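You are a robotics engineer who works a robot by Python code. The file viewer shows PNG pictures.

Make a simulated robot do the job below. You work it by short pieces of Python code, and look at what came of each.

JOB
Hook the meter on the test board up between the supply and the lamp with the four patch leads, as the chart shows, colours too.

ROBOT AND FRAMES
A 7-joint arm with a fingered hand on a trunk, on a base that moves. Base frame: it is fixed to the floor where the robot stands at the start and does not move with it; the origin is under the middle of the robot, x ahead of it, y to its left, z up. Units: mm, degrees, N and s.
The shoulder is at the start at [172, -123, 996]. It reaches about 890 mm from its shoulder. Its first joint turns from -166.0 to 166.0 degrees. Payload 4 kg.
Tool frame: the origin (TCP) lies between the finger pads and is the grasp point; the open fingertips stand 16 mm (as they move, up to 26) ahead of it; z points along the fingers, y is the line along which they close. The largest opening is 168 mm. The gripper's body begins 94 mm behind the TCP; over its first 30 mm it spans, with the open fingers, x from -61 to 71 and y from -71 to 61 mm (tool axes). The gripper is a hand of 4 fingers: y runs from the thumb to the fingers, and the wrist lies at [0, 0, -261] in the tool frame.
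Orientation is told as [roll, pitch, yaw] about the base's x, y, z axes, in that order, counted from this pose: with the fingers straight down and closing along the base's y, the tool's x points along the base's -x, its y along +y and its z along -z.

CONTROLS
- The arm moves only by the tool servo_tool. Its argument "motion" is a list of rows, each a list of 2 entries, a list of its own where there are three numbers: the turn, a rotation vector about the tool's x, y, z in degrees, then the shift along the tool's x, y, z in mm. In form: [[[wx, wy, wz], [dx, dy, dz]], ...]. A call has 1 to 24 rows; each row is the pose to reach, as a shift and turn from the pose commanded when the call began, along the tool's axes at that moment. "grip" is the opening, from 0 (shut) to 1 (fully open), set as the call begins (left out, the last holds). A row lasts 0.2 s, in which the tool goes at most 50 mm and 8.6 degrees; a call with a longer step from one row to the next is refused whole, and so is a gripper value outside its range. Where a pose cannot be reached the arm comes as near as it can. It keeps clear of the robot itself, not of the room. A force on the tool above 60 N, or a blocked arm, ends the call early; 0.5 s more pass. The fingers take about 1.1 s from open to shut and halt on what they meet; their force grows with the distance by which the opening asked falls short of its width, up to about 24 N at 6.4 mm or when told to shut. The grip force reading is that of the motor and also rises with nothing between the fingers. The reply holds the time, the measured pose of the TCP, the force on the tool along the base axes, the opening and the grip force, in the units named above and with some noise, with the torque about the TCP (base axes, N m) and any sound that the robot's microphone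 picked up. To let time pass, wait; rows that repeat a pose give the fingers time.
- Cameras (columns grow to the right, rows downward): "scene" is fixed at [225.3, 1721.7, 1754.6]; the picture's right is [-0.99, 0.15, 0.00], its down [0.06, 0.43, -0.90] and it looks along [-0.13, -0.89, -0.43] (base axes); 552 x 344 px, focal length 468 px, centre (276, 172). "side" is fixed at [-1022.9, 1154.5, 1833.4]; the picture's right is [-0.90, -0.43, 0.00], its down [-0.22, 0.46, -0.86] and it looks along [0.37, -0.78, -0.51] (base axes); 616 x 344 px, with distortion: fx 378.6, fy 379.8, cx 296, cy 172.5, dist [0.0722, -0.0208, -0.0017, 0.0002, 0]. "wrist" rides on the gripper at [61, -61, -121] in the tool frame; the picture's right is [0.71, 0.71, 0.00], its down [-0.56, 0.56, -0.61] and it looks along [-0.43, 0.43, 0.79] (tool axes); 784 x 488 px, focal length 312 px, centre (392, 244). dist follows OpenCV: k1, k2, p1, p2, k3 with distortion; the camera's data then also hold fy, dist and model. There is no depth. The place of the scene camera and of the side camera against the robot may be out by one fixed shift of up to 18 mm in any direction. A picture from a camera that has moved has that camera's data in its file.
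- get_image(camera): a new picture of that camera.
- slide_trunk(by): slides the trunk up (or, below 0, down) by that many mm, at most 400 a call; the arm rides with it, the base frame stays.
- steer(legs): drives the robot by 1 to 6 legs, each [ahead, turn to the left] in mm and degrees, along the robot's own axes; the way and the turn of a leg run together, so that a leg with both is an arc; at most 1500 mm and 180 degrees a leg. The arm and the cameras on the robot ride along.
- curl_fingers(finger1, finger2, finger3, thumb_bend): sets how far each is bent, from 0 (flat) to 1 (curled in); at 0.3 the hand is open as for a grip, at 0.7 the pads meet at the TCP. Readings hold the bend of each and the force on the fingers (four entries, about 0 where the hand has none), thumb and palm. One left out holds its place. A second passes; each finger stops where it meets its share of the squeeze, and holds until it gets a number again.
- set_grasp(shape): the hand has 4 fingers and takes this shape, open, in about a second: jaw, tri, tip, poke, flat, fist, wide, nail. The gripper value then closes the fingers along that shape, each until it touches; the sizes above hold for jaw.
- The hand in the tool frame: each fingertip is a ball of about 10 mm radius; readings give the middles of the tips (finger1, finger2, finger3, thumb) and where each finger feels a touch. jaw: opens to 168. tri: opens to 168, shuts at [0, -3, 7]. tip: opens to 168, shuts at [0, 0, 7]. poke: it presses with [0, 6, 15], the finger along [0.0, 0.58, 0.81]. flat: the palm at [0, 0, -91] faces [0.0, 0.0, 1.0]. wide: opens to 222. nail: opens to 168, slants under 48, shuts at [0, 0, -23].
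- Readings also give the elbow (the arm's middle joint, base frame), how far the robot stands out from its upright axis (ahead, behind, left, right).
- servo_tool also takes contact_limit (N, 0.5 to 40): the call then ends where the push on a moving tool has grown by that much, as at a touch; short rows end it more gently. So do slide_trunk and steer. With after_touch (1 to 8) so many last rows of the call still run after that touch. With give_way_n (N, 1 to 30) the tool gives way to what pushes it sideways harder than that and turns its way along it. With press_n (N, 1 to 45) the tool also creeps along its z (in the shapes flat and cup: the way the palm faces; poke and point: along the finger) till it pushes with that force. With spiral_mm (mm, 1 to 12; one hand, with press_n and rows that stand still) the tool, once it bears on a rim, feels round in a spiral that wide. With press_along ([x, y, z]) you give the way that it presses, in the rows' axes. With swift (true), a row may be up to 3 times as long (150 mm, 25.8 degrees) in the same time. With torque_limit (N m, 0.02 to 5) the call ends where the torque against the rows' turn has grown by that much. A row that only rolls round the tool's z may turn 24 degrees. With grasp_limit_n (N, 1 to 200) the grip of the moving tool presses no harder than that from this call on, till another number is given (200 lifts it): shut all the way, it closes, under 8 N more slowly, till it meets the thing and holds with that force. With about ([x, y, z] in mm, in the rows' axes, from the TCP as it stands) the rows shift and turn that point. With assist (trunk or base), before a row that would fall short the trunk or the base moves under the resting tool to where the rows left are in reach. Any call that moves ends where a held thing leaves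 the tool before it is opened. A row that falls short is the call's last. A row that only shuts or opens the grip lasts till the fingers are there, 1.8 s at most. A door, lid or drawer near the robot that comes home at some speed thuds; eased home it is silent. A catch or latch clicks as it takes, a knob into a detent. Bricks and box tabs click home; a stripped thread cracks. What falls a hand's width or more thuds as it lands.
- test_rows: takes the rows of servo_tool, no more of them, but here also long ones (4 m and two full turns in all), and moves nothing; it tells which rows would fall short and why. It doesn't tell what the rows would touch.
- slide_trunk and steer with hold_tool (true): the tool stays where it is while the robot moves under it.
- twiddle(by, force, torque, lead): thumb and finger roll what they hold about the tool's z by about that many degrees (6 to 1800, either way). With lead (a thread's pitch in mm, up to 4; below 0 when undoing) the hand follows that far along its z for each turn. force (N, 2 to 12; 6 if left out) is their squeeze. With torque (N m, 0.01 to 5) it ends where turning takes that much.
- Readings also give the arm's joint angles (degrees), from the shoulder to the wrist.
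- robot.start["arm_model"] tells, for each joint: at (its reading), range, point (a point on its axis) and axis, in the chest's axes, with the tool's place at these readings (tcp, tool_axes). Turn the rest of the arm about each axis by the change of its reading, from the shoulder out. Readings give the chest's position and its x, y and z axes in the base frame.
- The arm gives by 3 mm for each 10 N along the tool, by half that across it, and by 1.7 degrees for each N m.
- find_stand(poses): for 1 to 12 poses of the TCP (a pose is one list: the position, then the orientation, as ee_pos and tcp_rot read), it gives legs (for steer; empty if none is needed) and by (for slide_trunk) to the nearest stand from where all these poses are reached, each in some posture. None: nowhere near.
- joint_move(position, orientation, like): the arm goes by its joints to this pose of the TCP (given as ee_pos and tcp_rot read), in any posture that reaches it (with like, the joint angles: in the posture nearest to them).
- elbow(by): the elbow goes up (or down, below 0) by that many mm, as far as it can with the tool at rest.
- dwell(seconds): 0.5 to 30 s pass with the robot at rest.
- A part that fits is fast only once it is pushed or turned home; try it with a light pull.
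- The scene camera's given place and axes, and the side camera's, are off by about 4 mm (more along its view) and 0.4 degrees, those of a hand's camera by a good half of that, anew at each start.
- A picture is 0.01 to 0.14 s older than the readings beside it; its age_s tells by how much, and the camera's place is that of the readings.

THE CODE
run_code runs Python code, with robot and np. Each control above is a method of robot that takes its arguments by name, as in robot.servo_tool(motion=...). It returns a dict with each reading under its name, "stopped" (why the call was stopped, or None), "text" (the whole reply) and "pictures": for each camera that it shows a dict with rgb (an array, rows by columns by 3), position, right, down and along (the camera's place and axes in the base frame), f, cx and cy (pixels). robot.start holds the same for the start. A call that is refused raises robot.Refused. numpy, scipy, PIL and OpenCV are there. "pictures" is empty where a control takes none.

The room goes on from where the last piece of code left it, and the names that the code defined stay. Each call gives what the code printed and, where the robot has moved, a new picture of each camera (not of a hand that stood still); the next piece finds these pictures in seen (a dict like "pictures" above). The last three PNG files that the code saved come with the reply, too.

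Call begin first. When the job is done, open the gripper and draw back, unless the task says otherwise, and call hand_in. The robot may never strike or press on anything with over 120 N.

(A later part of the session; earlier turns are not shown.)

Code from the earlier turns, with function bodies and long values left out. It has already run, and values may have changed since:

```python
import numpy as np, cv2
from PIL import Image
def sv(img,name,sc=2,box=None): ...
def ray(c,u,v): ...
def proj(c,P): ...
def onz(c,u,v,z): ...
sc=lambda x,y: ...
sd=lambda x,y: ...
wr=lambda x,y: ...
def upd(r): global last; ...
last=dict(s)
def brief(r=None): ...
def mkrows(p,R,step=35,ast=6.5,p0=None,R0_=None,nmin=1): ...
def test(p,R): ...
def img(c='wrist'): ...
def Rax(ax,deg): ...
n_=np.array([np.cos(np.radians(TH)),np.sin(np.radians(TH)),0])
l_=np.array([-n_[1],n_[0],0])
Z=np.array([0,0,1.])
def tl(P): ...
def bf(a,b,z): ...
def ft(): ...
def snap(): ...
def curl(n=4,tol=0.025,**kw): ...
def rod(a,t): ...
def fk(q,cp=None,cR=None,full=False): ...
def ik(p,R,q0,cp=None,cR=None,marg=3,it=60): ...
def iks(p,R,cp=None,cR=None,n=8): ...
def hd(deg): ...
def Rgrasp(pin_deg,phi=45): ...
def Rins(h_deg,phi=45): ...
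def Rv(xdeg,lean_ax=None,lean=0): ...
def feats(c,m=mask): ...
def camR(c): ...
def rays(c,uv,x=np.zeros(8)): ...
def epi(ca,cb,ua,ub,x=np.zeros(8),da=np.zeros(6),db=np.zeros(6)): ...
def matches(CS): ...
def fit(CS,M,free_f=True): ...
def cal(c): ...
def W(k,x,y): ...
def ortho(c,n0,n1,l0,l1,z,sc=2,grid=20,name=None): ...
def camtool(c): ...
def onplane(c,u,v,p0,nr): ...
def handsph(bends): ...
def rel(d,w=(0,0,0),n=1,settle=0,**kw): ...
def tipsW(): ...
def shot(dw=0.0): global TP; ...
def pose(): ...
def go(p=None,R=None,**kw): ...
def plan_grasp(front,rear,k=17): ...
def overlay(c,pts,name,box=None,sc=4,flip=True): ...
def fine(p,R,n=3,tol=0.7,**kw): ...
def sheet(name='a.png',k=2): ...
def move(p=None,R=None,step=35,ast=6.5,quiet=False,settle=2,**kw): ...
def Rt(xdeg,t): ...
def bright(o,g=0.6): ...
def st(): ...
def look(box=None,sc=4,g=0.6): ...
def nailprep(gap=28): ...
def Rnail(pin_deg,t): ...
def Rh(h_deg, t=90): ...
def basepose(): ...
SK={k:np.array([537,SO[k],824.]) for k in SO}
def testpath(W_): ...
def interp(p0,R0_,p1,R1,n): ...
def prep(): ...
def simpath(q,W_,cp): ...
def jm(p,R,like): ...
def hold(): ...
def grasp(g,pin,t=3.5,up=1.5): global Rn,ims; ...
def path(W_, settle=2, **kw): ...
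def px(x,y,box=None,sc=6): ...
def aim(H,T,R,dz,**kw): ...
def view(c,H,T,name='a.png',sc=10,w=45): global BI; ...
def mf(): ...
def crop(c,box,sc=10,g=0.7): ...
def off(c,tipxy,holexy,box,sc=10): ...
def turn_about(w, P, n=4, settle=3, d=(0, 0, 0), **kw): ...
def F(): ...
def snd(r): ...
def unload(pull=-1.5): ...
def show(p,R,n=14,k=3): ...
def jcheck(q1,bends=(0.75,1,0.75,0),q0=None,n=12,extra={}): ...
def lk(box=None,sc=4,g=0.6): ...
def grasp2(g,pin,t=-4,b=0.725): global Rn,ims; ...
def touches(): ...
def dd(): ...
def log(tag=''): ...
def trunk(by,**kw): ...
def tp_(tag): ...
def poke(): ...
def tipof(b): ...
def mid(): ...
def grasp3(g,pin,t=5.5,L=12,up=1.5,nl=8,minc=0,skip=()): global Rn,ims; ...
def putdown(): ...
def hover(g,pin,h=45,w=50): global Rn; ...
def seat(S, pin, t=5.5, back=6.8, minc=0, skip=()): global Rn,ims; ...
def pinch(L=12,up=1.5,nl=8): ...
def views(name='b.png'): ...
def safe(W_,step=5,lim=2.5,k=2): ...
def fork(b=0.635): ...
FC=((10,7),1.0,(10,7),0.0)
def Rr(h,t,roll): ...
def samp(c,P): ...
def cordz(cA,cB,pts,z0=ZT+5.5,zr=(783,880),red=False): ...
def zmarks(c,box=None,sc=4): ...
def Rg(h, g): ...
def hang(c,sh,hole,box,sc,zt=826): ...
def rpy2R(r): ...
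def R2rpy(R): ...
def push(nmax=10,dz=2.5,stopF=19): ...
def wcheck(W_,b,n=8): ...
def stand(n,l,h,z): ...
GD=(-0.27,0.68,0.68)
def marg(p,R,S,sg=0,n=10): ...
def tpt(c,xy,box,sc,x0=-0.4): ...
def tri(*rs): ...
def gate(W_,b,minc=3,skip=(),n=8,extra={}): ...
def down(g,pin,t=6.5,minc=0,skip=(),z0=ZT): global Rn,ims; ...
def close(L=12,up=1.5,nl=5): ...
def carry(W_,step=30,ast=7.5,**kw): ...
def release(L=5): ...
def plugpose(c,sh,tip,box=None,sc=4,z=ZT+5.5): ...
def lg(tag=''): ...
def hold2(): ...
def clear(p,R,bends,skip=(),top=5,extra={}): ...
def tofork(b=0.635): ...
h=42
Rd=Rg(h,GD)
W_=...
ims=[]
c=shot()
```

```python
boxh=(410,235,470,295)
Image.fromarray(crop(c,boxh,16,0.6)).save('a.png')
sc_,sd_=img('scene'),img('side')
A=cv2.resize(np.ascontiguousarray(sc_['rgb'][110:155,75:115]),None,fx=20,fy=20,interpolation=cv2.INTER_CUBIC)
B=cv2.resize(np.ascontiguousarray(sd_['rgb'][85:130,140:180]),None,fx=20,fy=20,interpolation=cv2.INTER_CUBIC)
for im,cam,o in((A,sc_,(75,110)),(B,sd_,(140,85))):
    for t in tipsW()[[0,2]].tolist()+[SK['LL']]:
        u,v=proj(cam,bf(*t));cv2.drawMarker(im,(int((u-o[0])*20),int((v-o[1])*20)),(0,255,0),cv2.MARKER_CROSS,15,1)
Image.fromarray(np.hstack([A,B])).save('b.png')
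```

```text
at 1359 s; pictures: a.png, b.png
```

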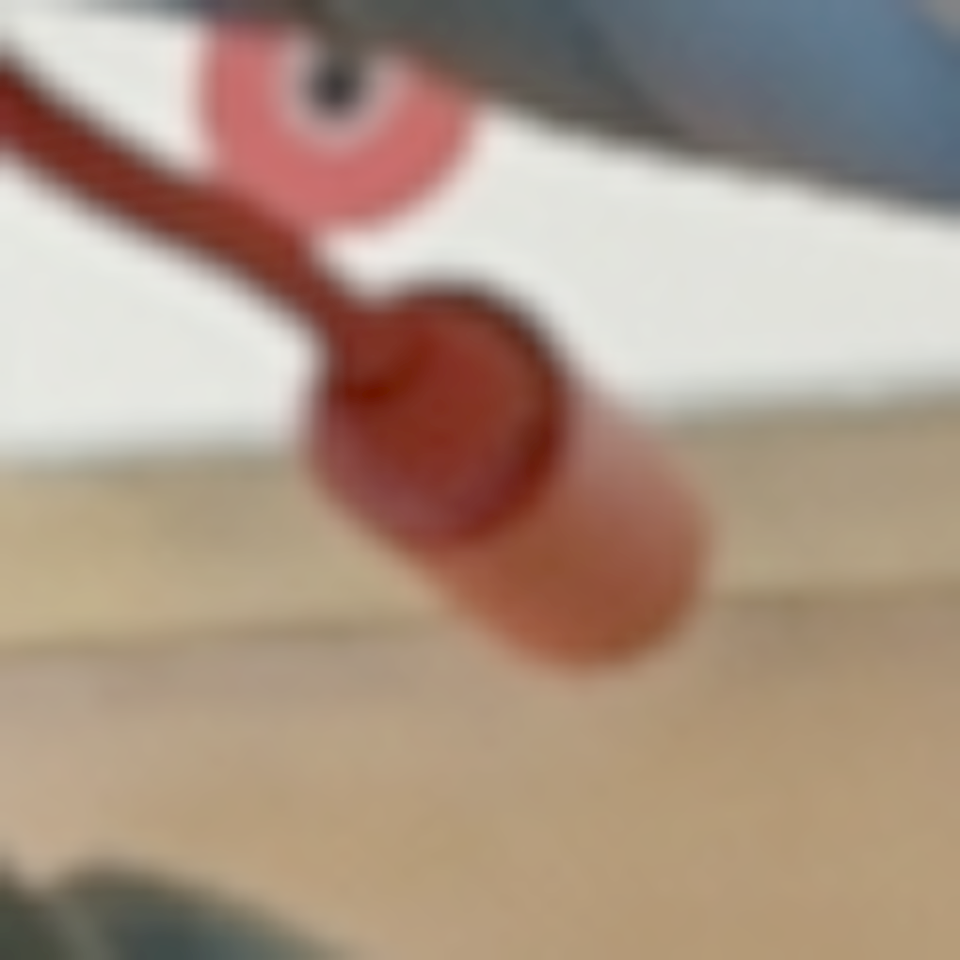

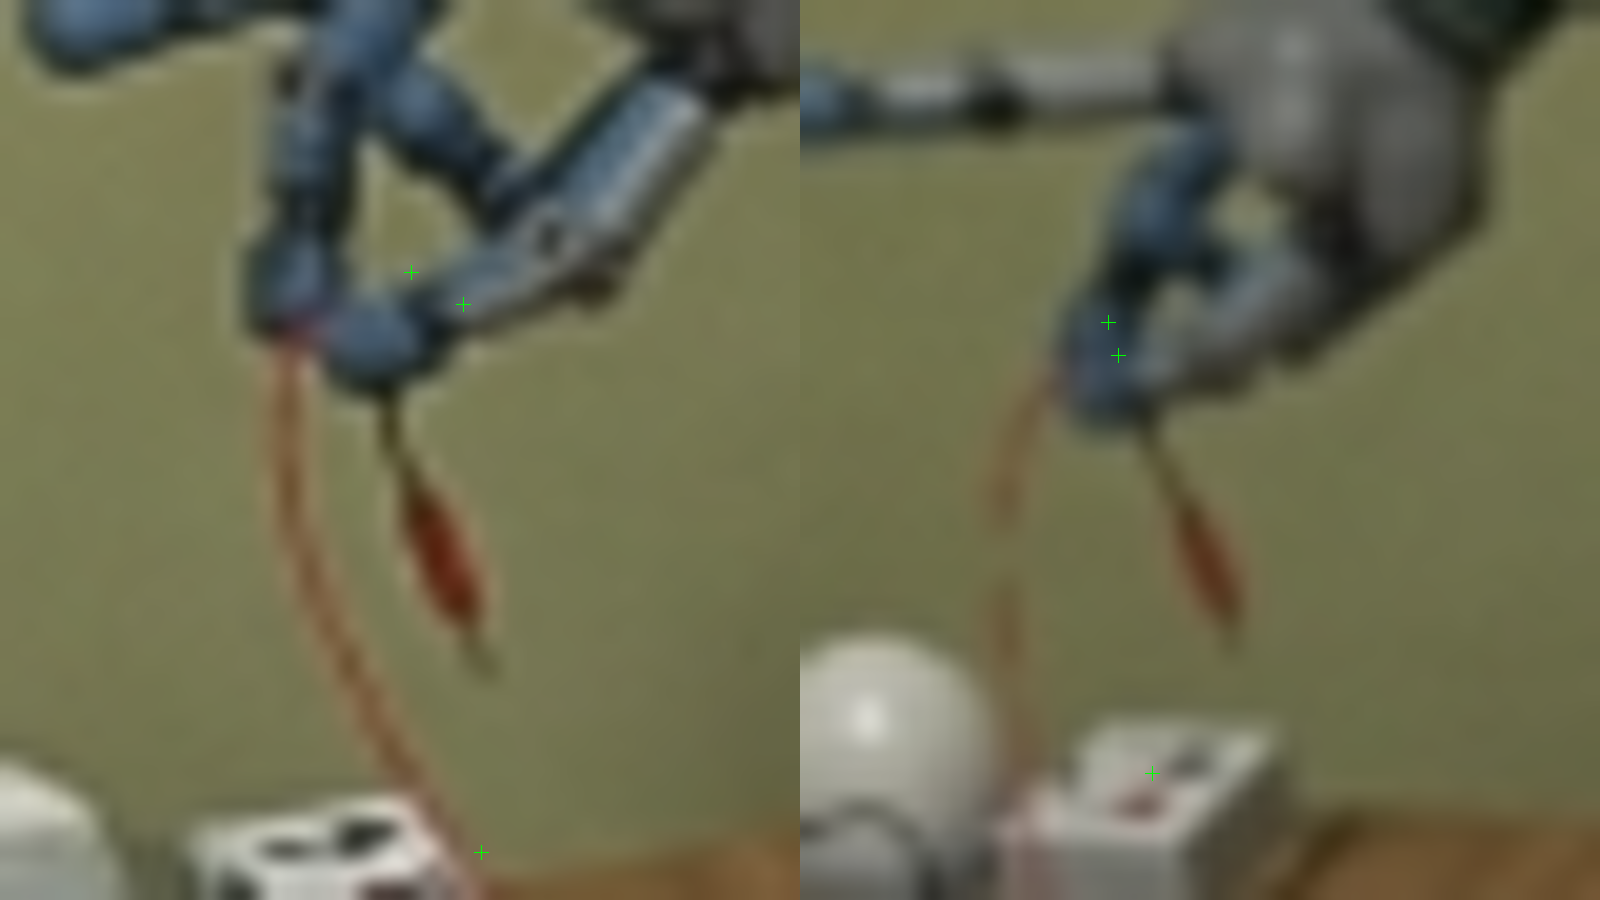

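```python
OFS={'scene':np.array([-5.0,1.5]),'side':np.array([-0.6,1.5])}
def axis(c,sh,en,box,sc,D):
    cc=cal(c);o,d1=ray(cc,*px(*sh,box,sc));_,d2=ray(cc,*px(*en,box,sc))
    A=o+d1*D;b_=(A-o)@d2;t=b_+np.sqrt(b_*b_-D*D+30**2);B=o+d2*t;u=(B-A)/30
    return A,u,A+47.5*u
rs=[ray(sc_,75+490/20-OFS['scene'][0],110+675/20-OFS['scene'][1]),ray(sd_,140+432/20-OFS['side'][0],85+650/20-OFS['side'][1])]
print(tl(tri(*rs)[0]))
for D in(205,210,215,220,225):
    A,u,T=axis(c,(437,415),(590,555),boxh,16,D)
    print(D,tl(A).round(1),tl(u).round(2),tl(T).round(1),[round(float(np.linalg.norm(np.cross(T-o,d))),1) for o,d in rs])
print(tl(cal(c)['position']),tl(c['tp']))
```

```text
[ 497.54 -812.19  871.07]
205 [ 502.8 -817.3  915.8] [-0.16 -0.06 -0.98] [ 495.  -820.3  869.1] [3.5, 5.8]
210 [ 503.2 -816.6  910.9] [-0.17 -0.07 -0.98] [ 495.2 -819.8  864.2] [1.8, 8.3]
215 [ 503.5 -815.8  906. ] [-0.17 -0.07 -0.98] [ 495.3 -819.2  859.3] [6.3, 12.2]
220 [ 503.9 -815.1  901. ] [-0.18 -0.08 -0.98] [ 495.4 -818.7  854.5] [11.0, 16.5]
225 [ 504.3 -814.3  896.1] [-0.18 -0.08 -0.98] [ 495.5 -818.2  849.6] [15.7, 21.0]
[ 488.08 -848.19 1117.95] [ 514.76 -807.78  973.74]
at 1359 s; pictures: none, as the robot has not moved
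```

```python
shot();rel(37.5*n_+19*l_,n=10,settle=2);trunk(-14);trunk(-14);upd(robot.dwell(seconds=1.0));c=shot();print(tl(c['tp']))
def look3(c,boxh=boxh,sc=16,org=None):
    Image.fromarray(crop(c,boxh,sc,0.6)).save('a.png')
    global sc_,sd_
    sc_,sd_=img('scene'),img('side');L=[]
    P=c['tp']-90*Z
    for k,cam in(('scene',sc_),('side',sd_)):
        u,v=(proj(cam,P)+OFS[k]).astype(int);o=(u-20,v-25);ORG[k]=o
        L.append(cv2.resize(np.ascontiguousarray(cam['rgb'][o[1]:o[1]+45,o[0]:o[0]+40]),None,fx=20,fy=20,interpolation=cv2.INTER_CUBIC))
    Image.fromarray(np.hstack(L)).save('b.png')
ORG={};look3(c)
```

```text
[ 556.18 -788.93  943.99]
at 1364 s; pictures: scene, wrist, side, a.png, b.png
```

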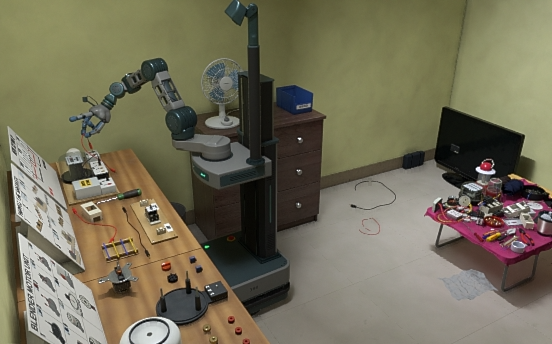

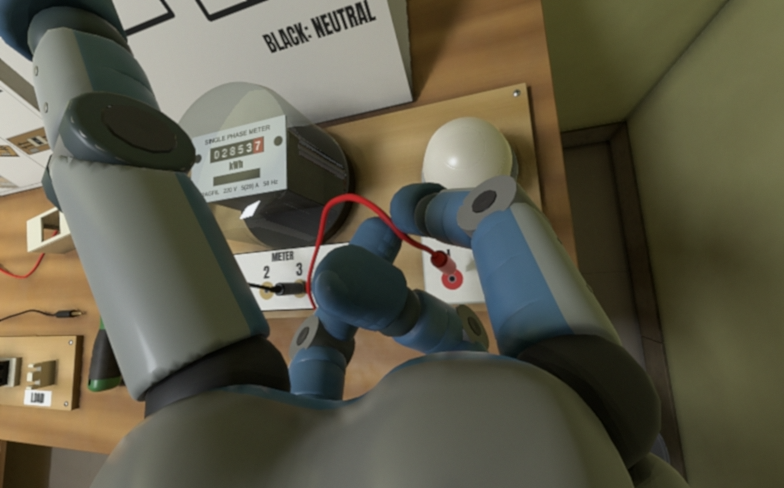

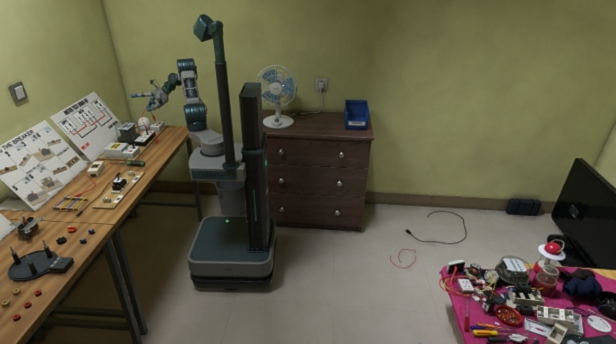

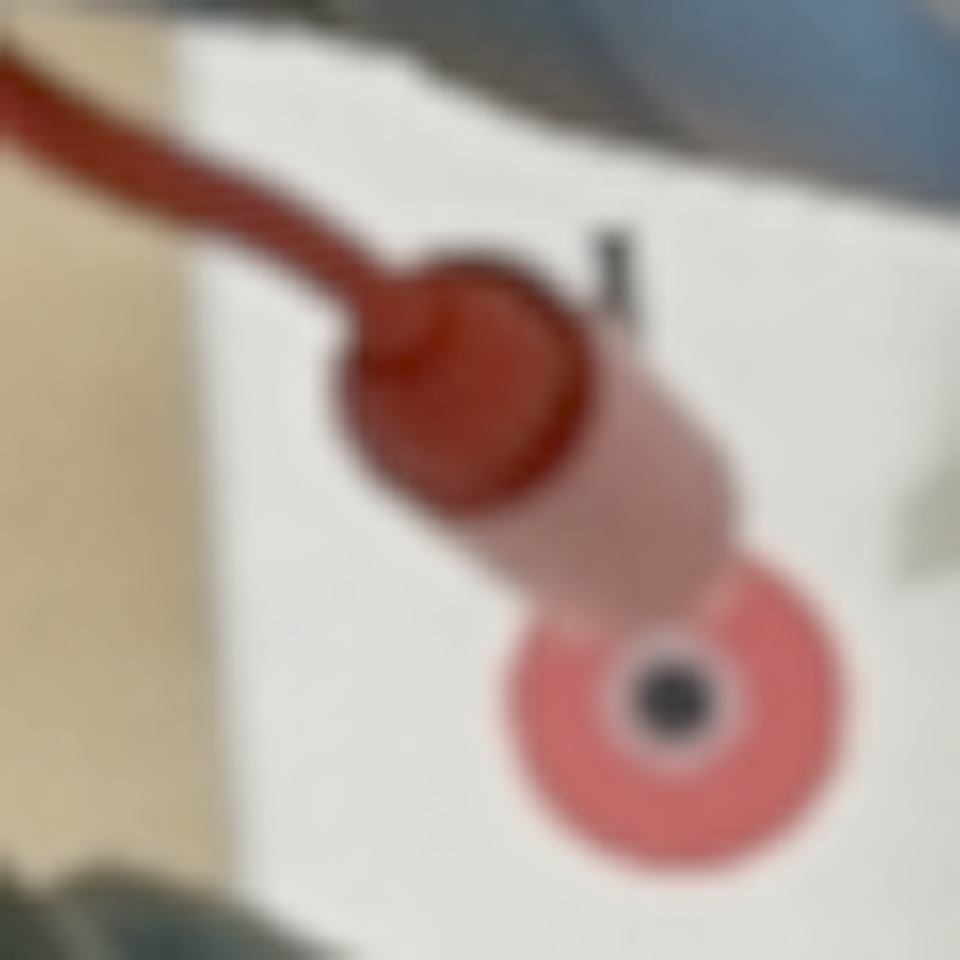

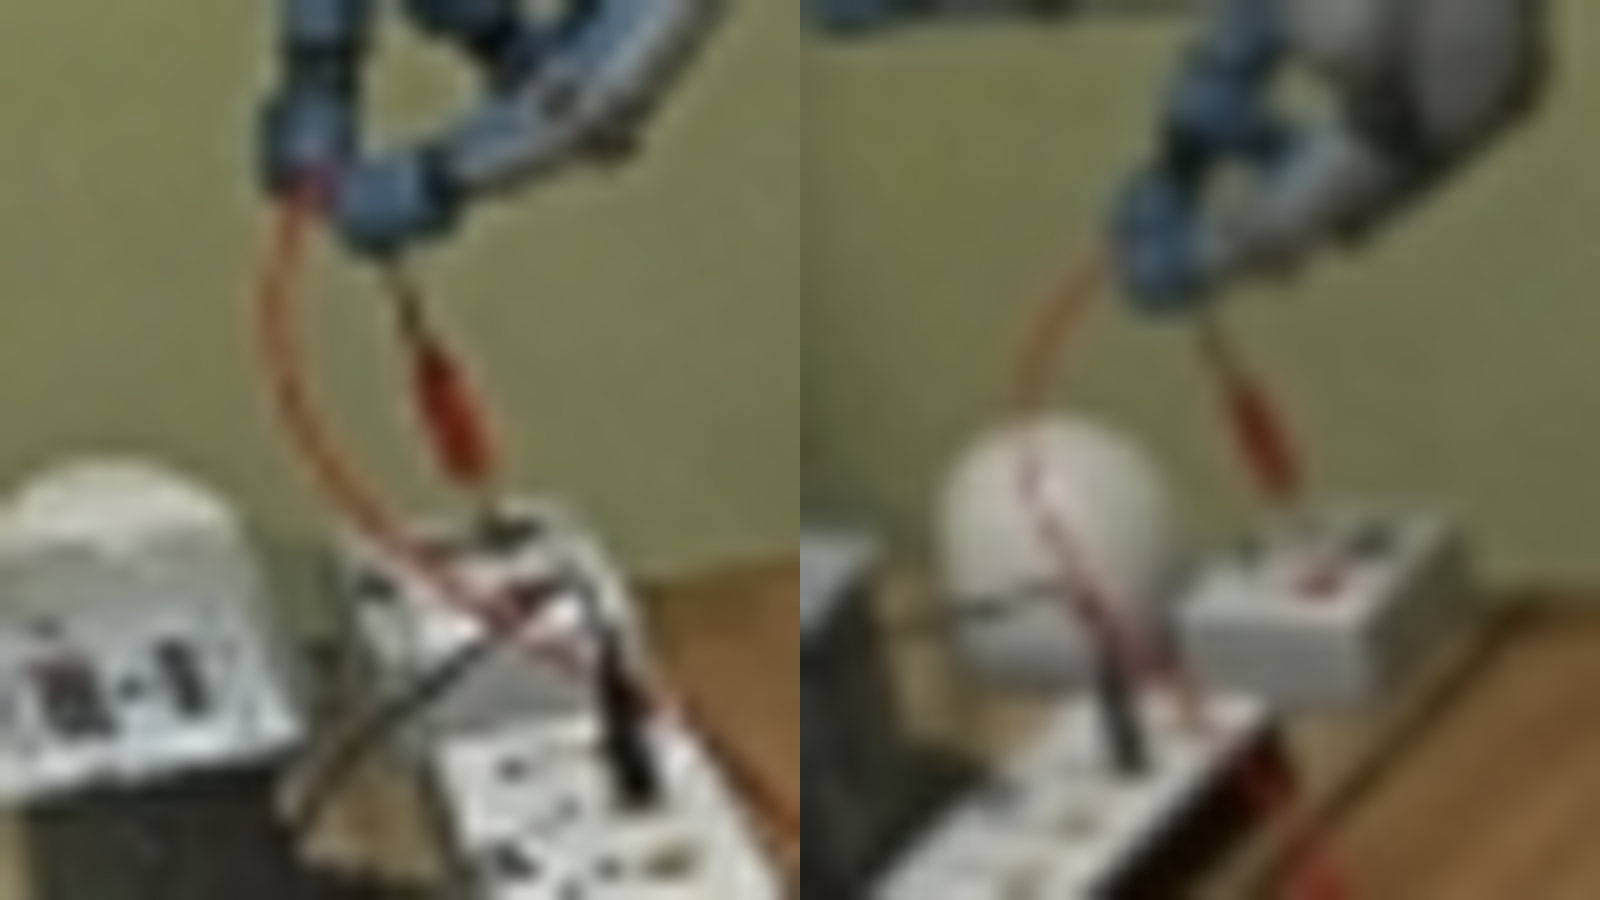

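```python
def aim(c,sh,en,hole,D,box=None,sc=16):
    box=box or boxh
    A,u,T=axis(c,sh,en,box,sc,D);H=onz(cal(c),*px(*hole,box,sc),823.4);d=H-T
    print('tip',tl(T).round(1),'u',tl(u).round(2),'hole',tl(H).round(1),'d',tl(d).round(1));return d,u
for D in(203,207,211):d,u=aim(c,(465,388),(620,520),(675,700),D)
d,u=aim(c,(465,388),(620,520),(675,700),207)
rel(np.r_[d[:2],0],n=4,settle=2);trunk(-7);upd(robot.dwell(seconds=1.0));c=shot();print(tl(c['tp']));look3(c)
```

```text
tip [ 538.1 -803.4  841.1] u [-0.15 -0.07 -0.99] hole [ 532.8 -799.9  823.4] d [ -5.3   3.5 -17.7]
tip [ 538.2 -803.   837.2] u [-0.15 -0.08 -0.99] hole [ 532.8 -799.9  823.4] d [ -5.4   3.1 -13.8]
tip [ 538.3 -802.6  833.3] u [-0.15 -0.08 -0.98] hole [ 532.8 -799.9  823.4] d [-5.6  2.7 -9.9]
tip [ 538.2 -803.   837.2] u [-0.15 -0.08 -0.99] hole [ 532.8 -799.9  823.4] d [ -5.4   3.1 -13.8]
[ 549.17 -782.57  937.2 ]
at 1367 s; pictures: scene, wrist, side, a.png, b.png
```

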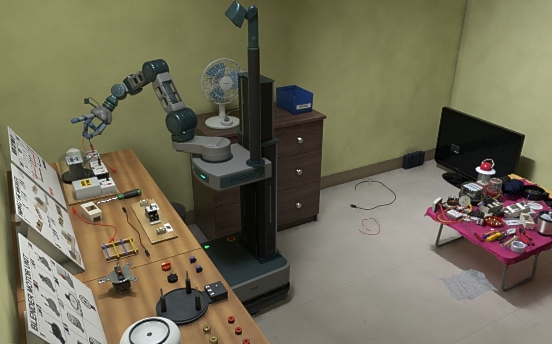

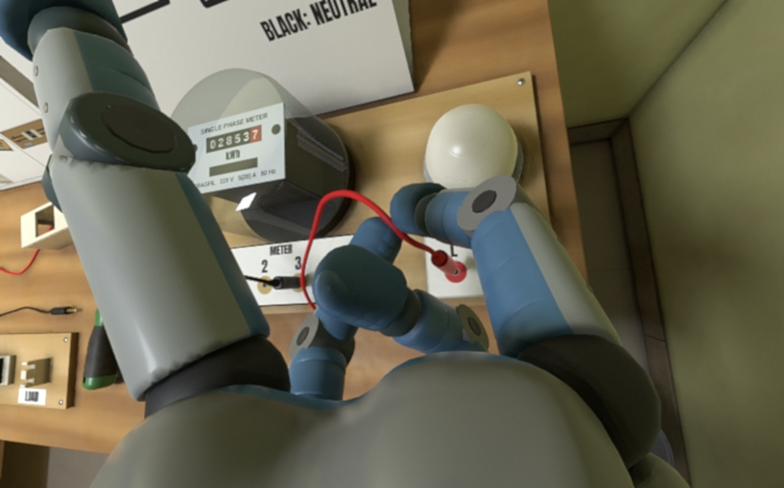

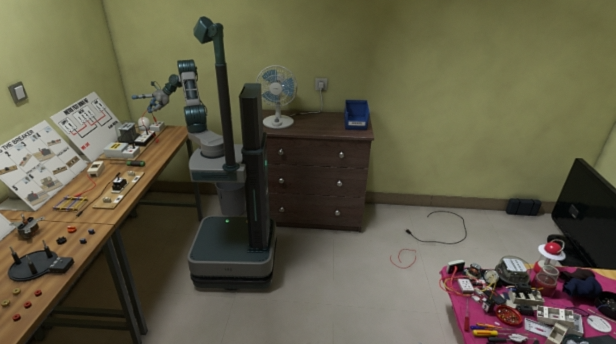

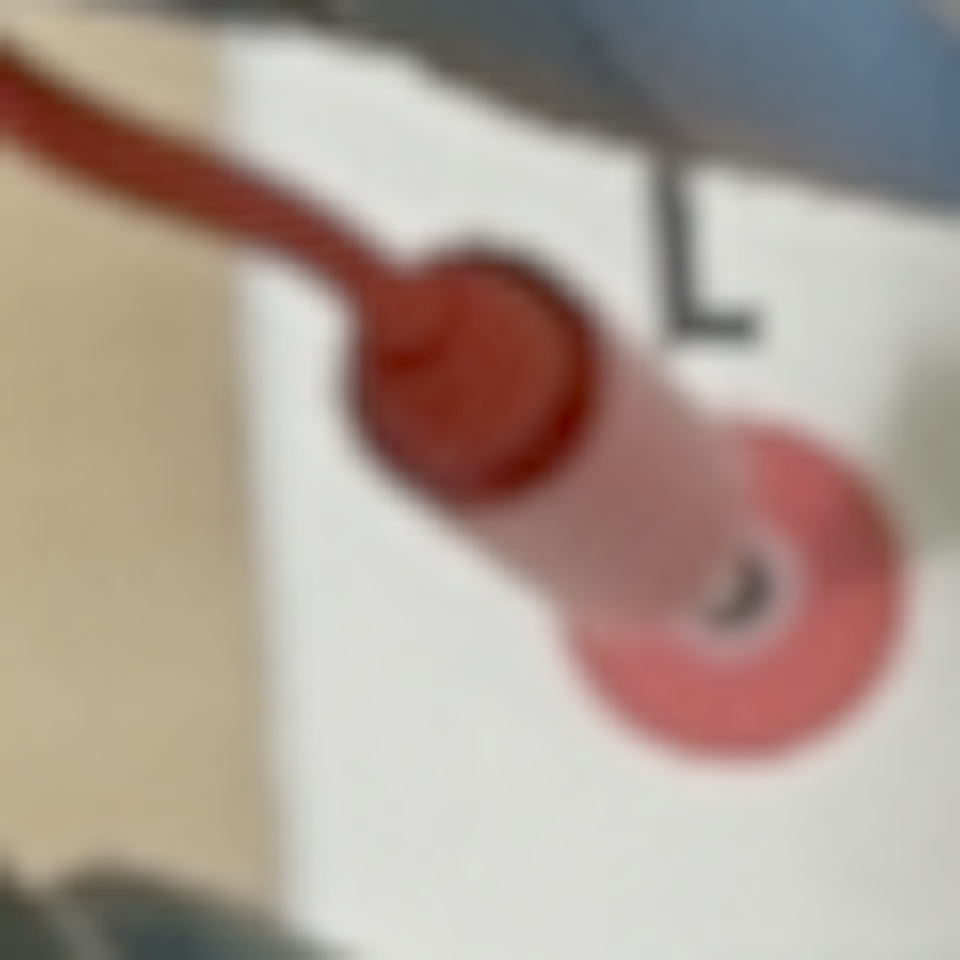

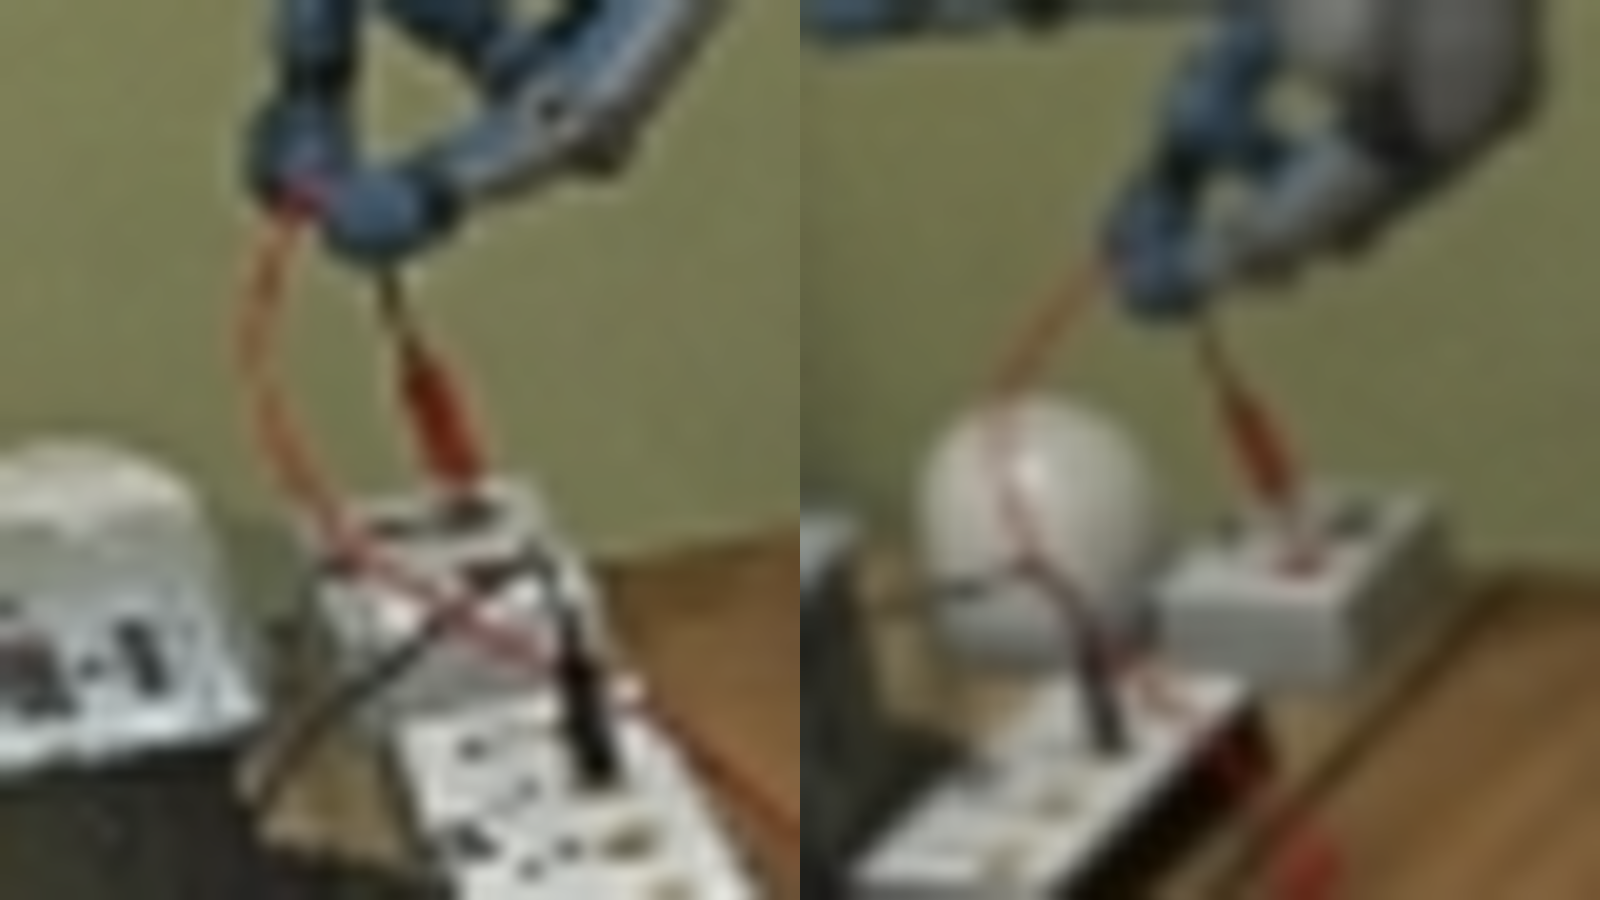

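```python
def steps(L,box=None,sc=10,k=3,dw=0.5):
    global ims;ims=[]
    for s in L:
        if np.isscalar(s):trunk(s)
        else:shot();rel(s,n=3,settle=1)
        if dw:upd(robot.dwell(seconds=dw))
        c=shot();print(tl(c['tp']).round(1),end=' ');ims.append(crop(c,box or boxh,sc,0.6))
    sheet('c.png',k);return c
boxh=(420,238,480,298)
c=steps([-3,-3,-3]);look3(c,boxh)
```

```text
[ 549.7 -784.1  933.3] [ 549.  -783.6  930.4] [ 548.3 -784.   927.8]
at 1371 s; pictures: scene, wrist, side, c.png, a.png, b.png
```

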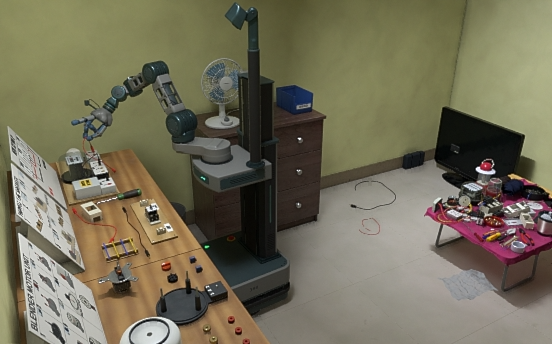

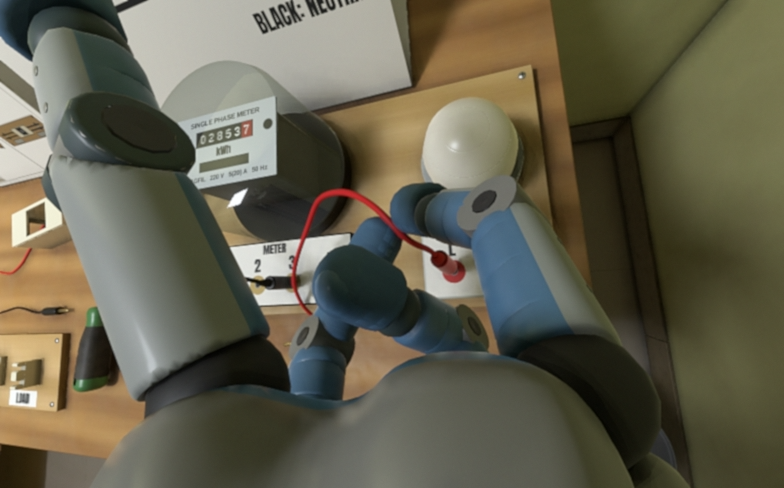

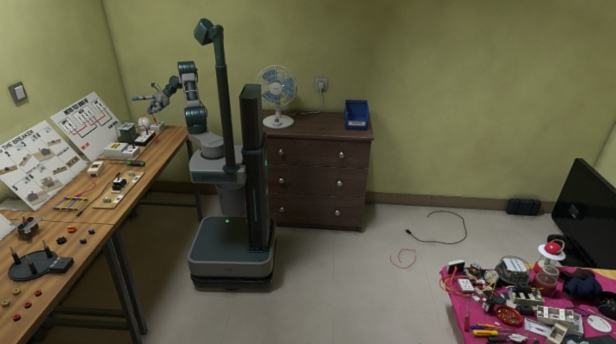

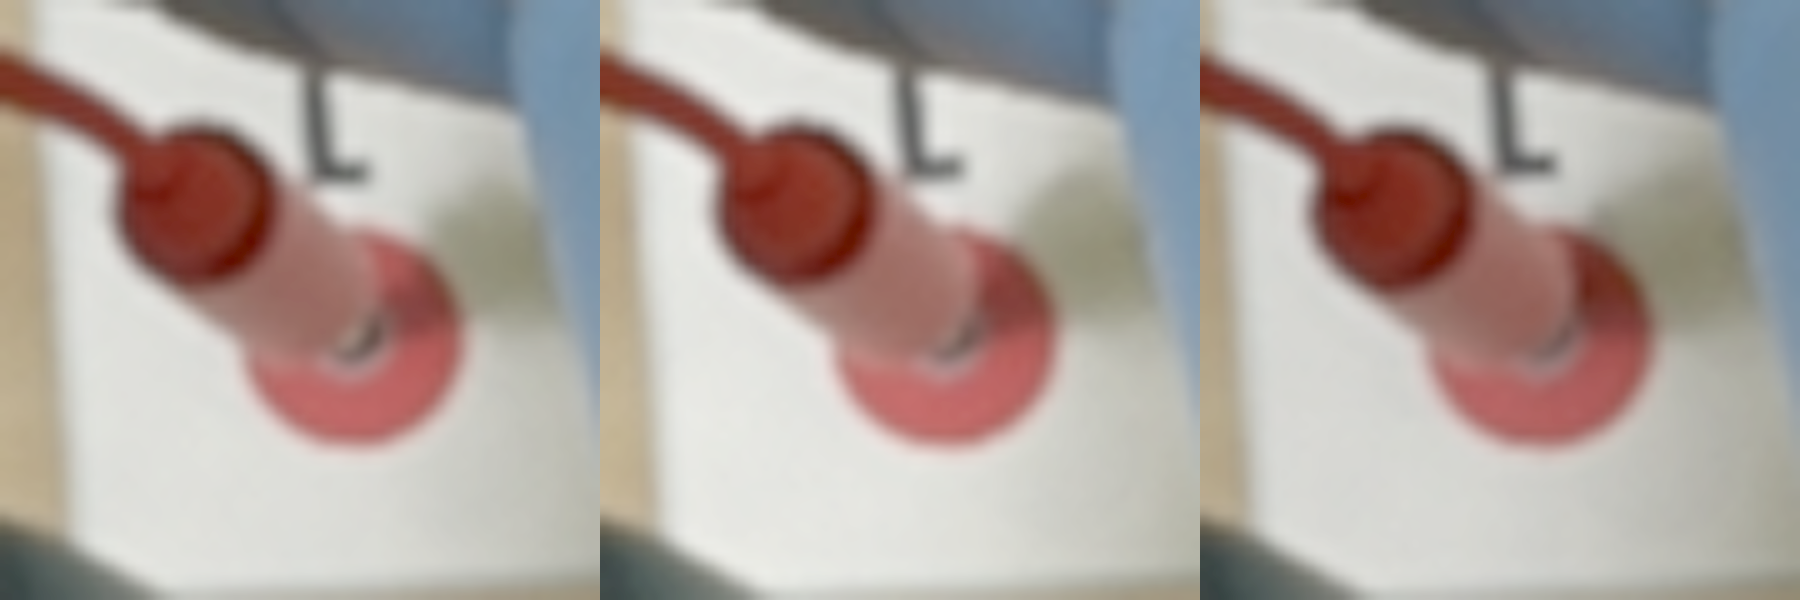

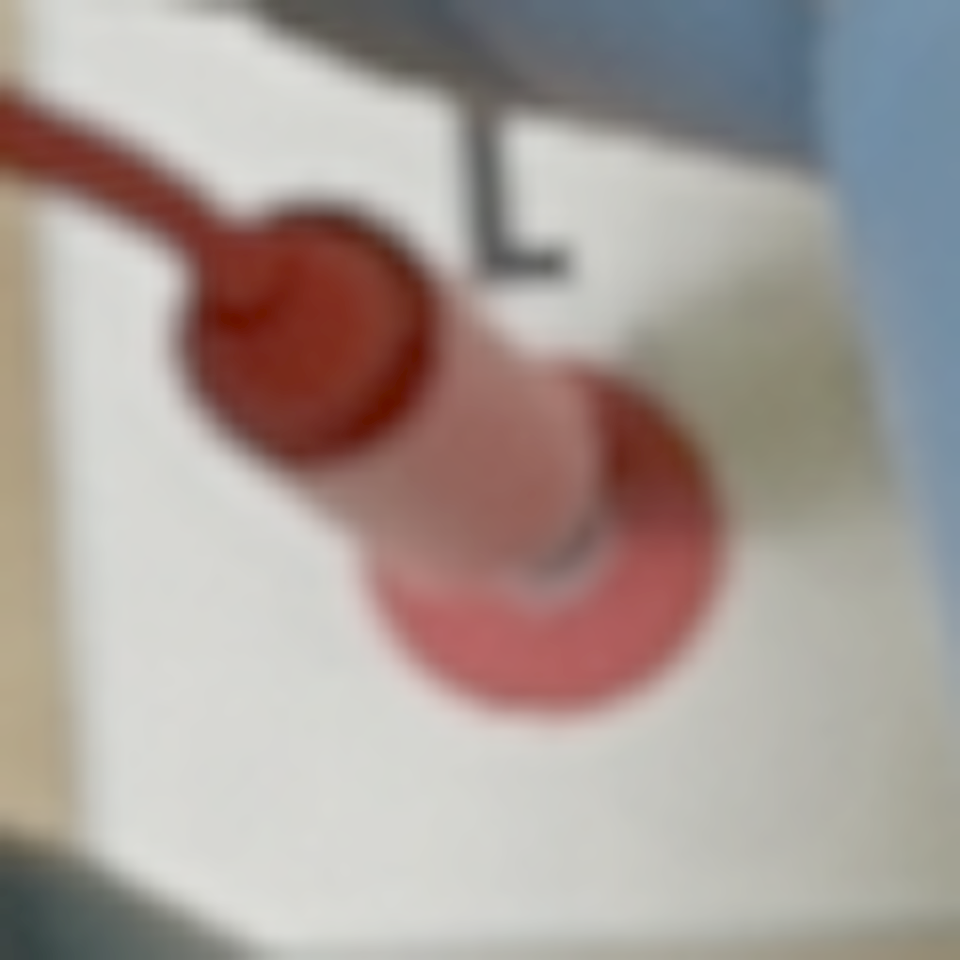

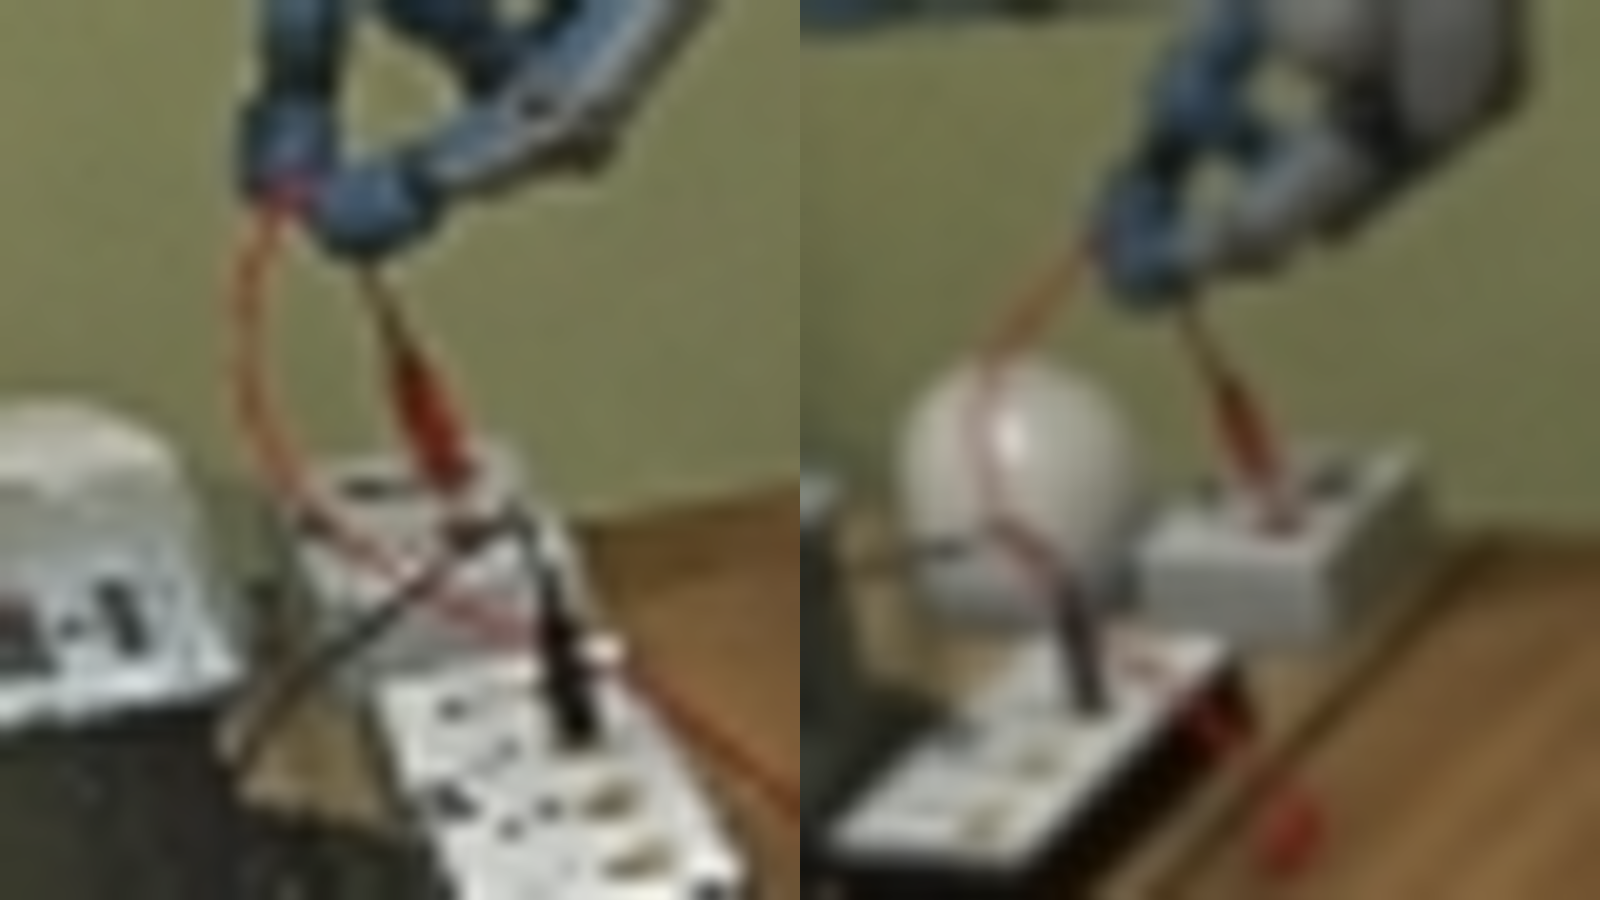

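```python
c=steps([-2,-5*n_-3*l_,-3,-5*n_-3*l_,-3,-3]);look3(c,boxh)
```

```text
[ 549.2 -785.6  925.6] [ 542.  -787.8  925. ] [ 541.9 -787.3  923.7] [ 537.2 -790.8  922.3] [ 538.  -791.   919.9] [ 537.5 -790.1  916.1]
at 1384 s; pictures: scene, wrist, side, c.png, a.png, b.png
```

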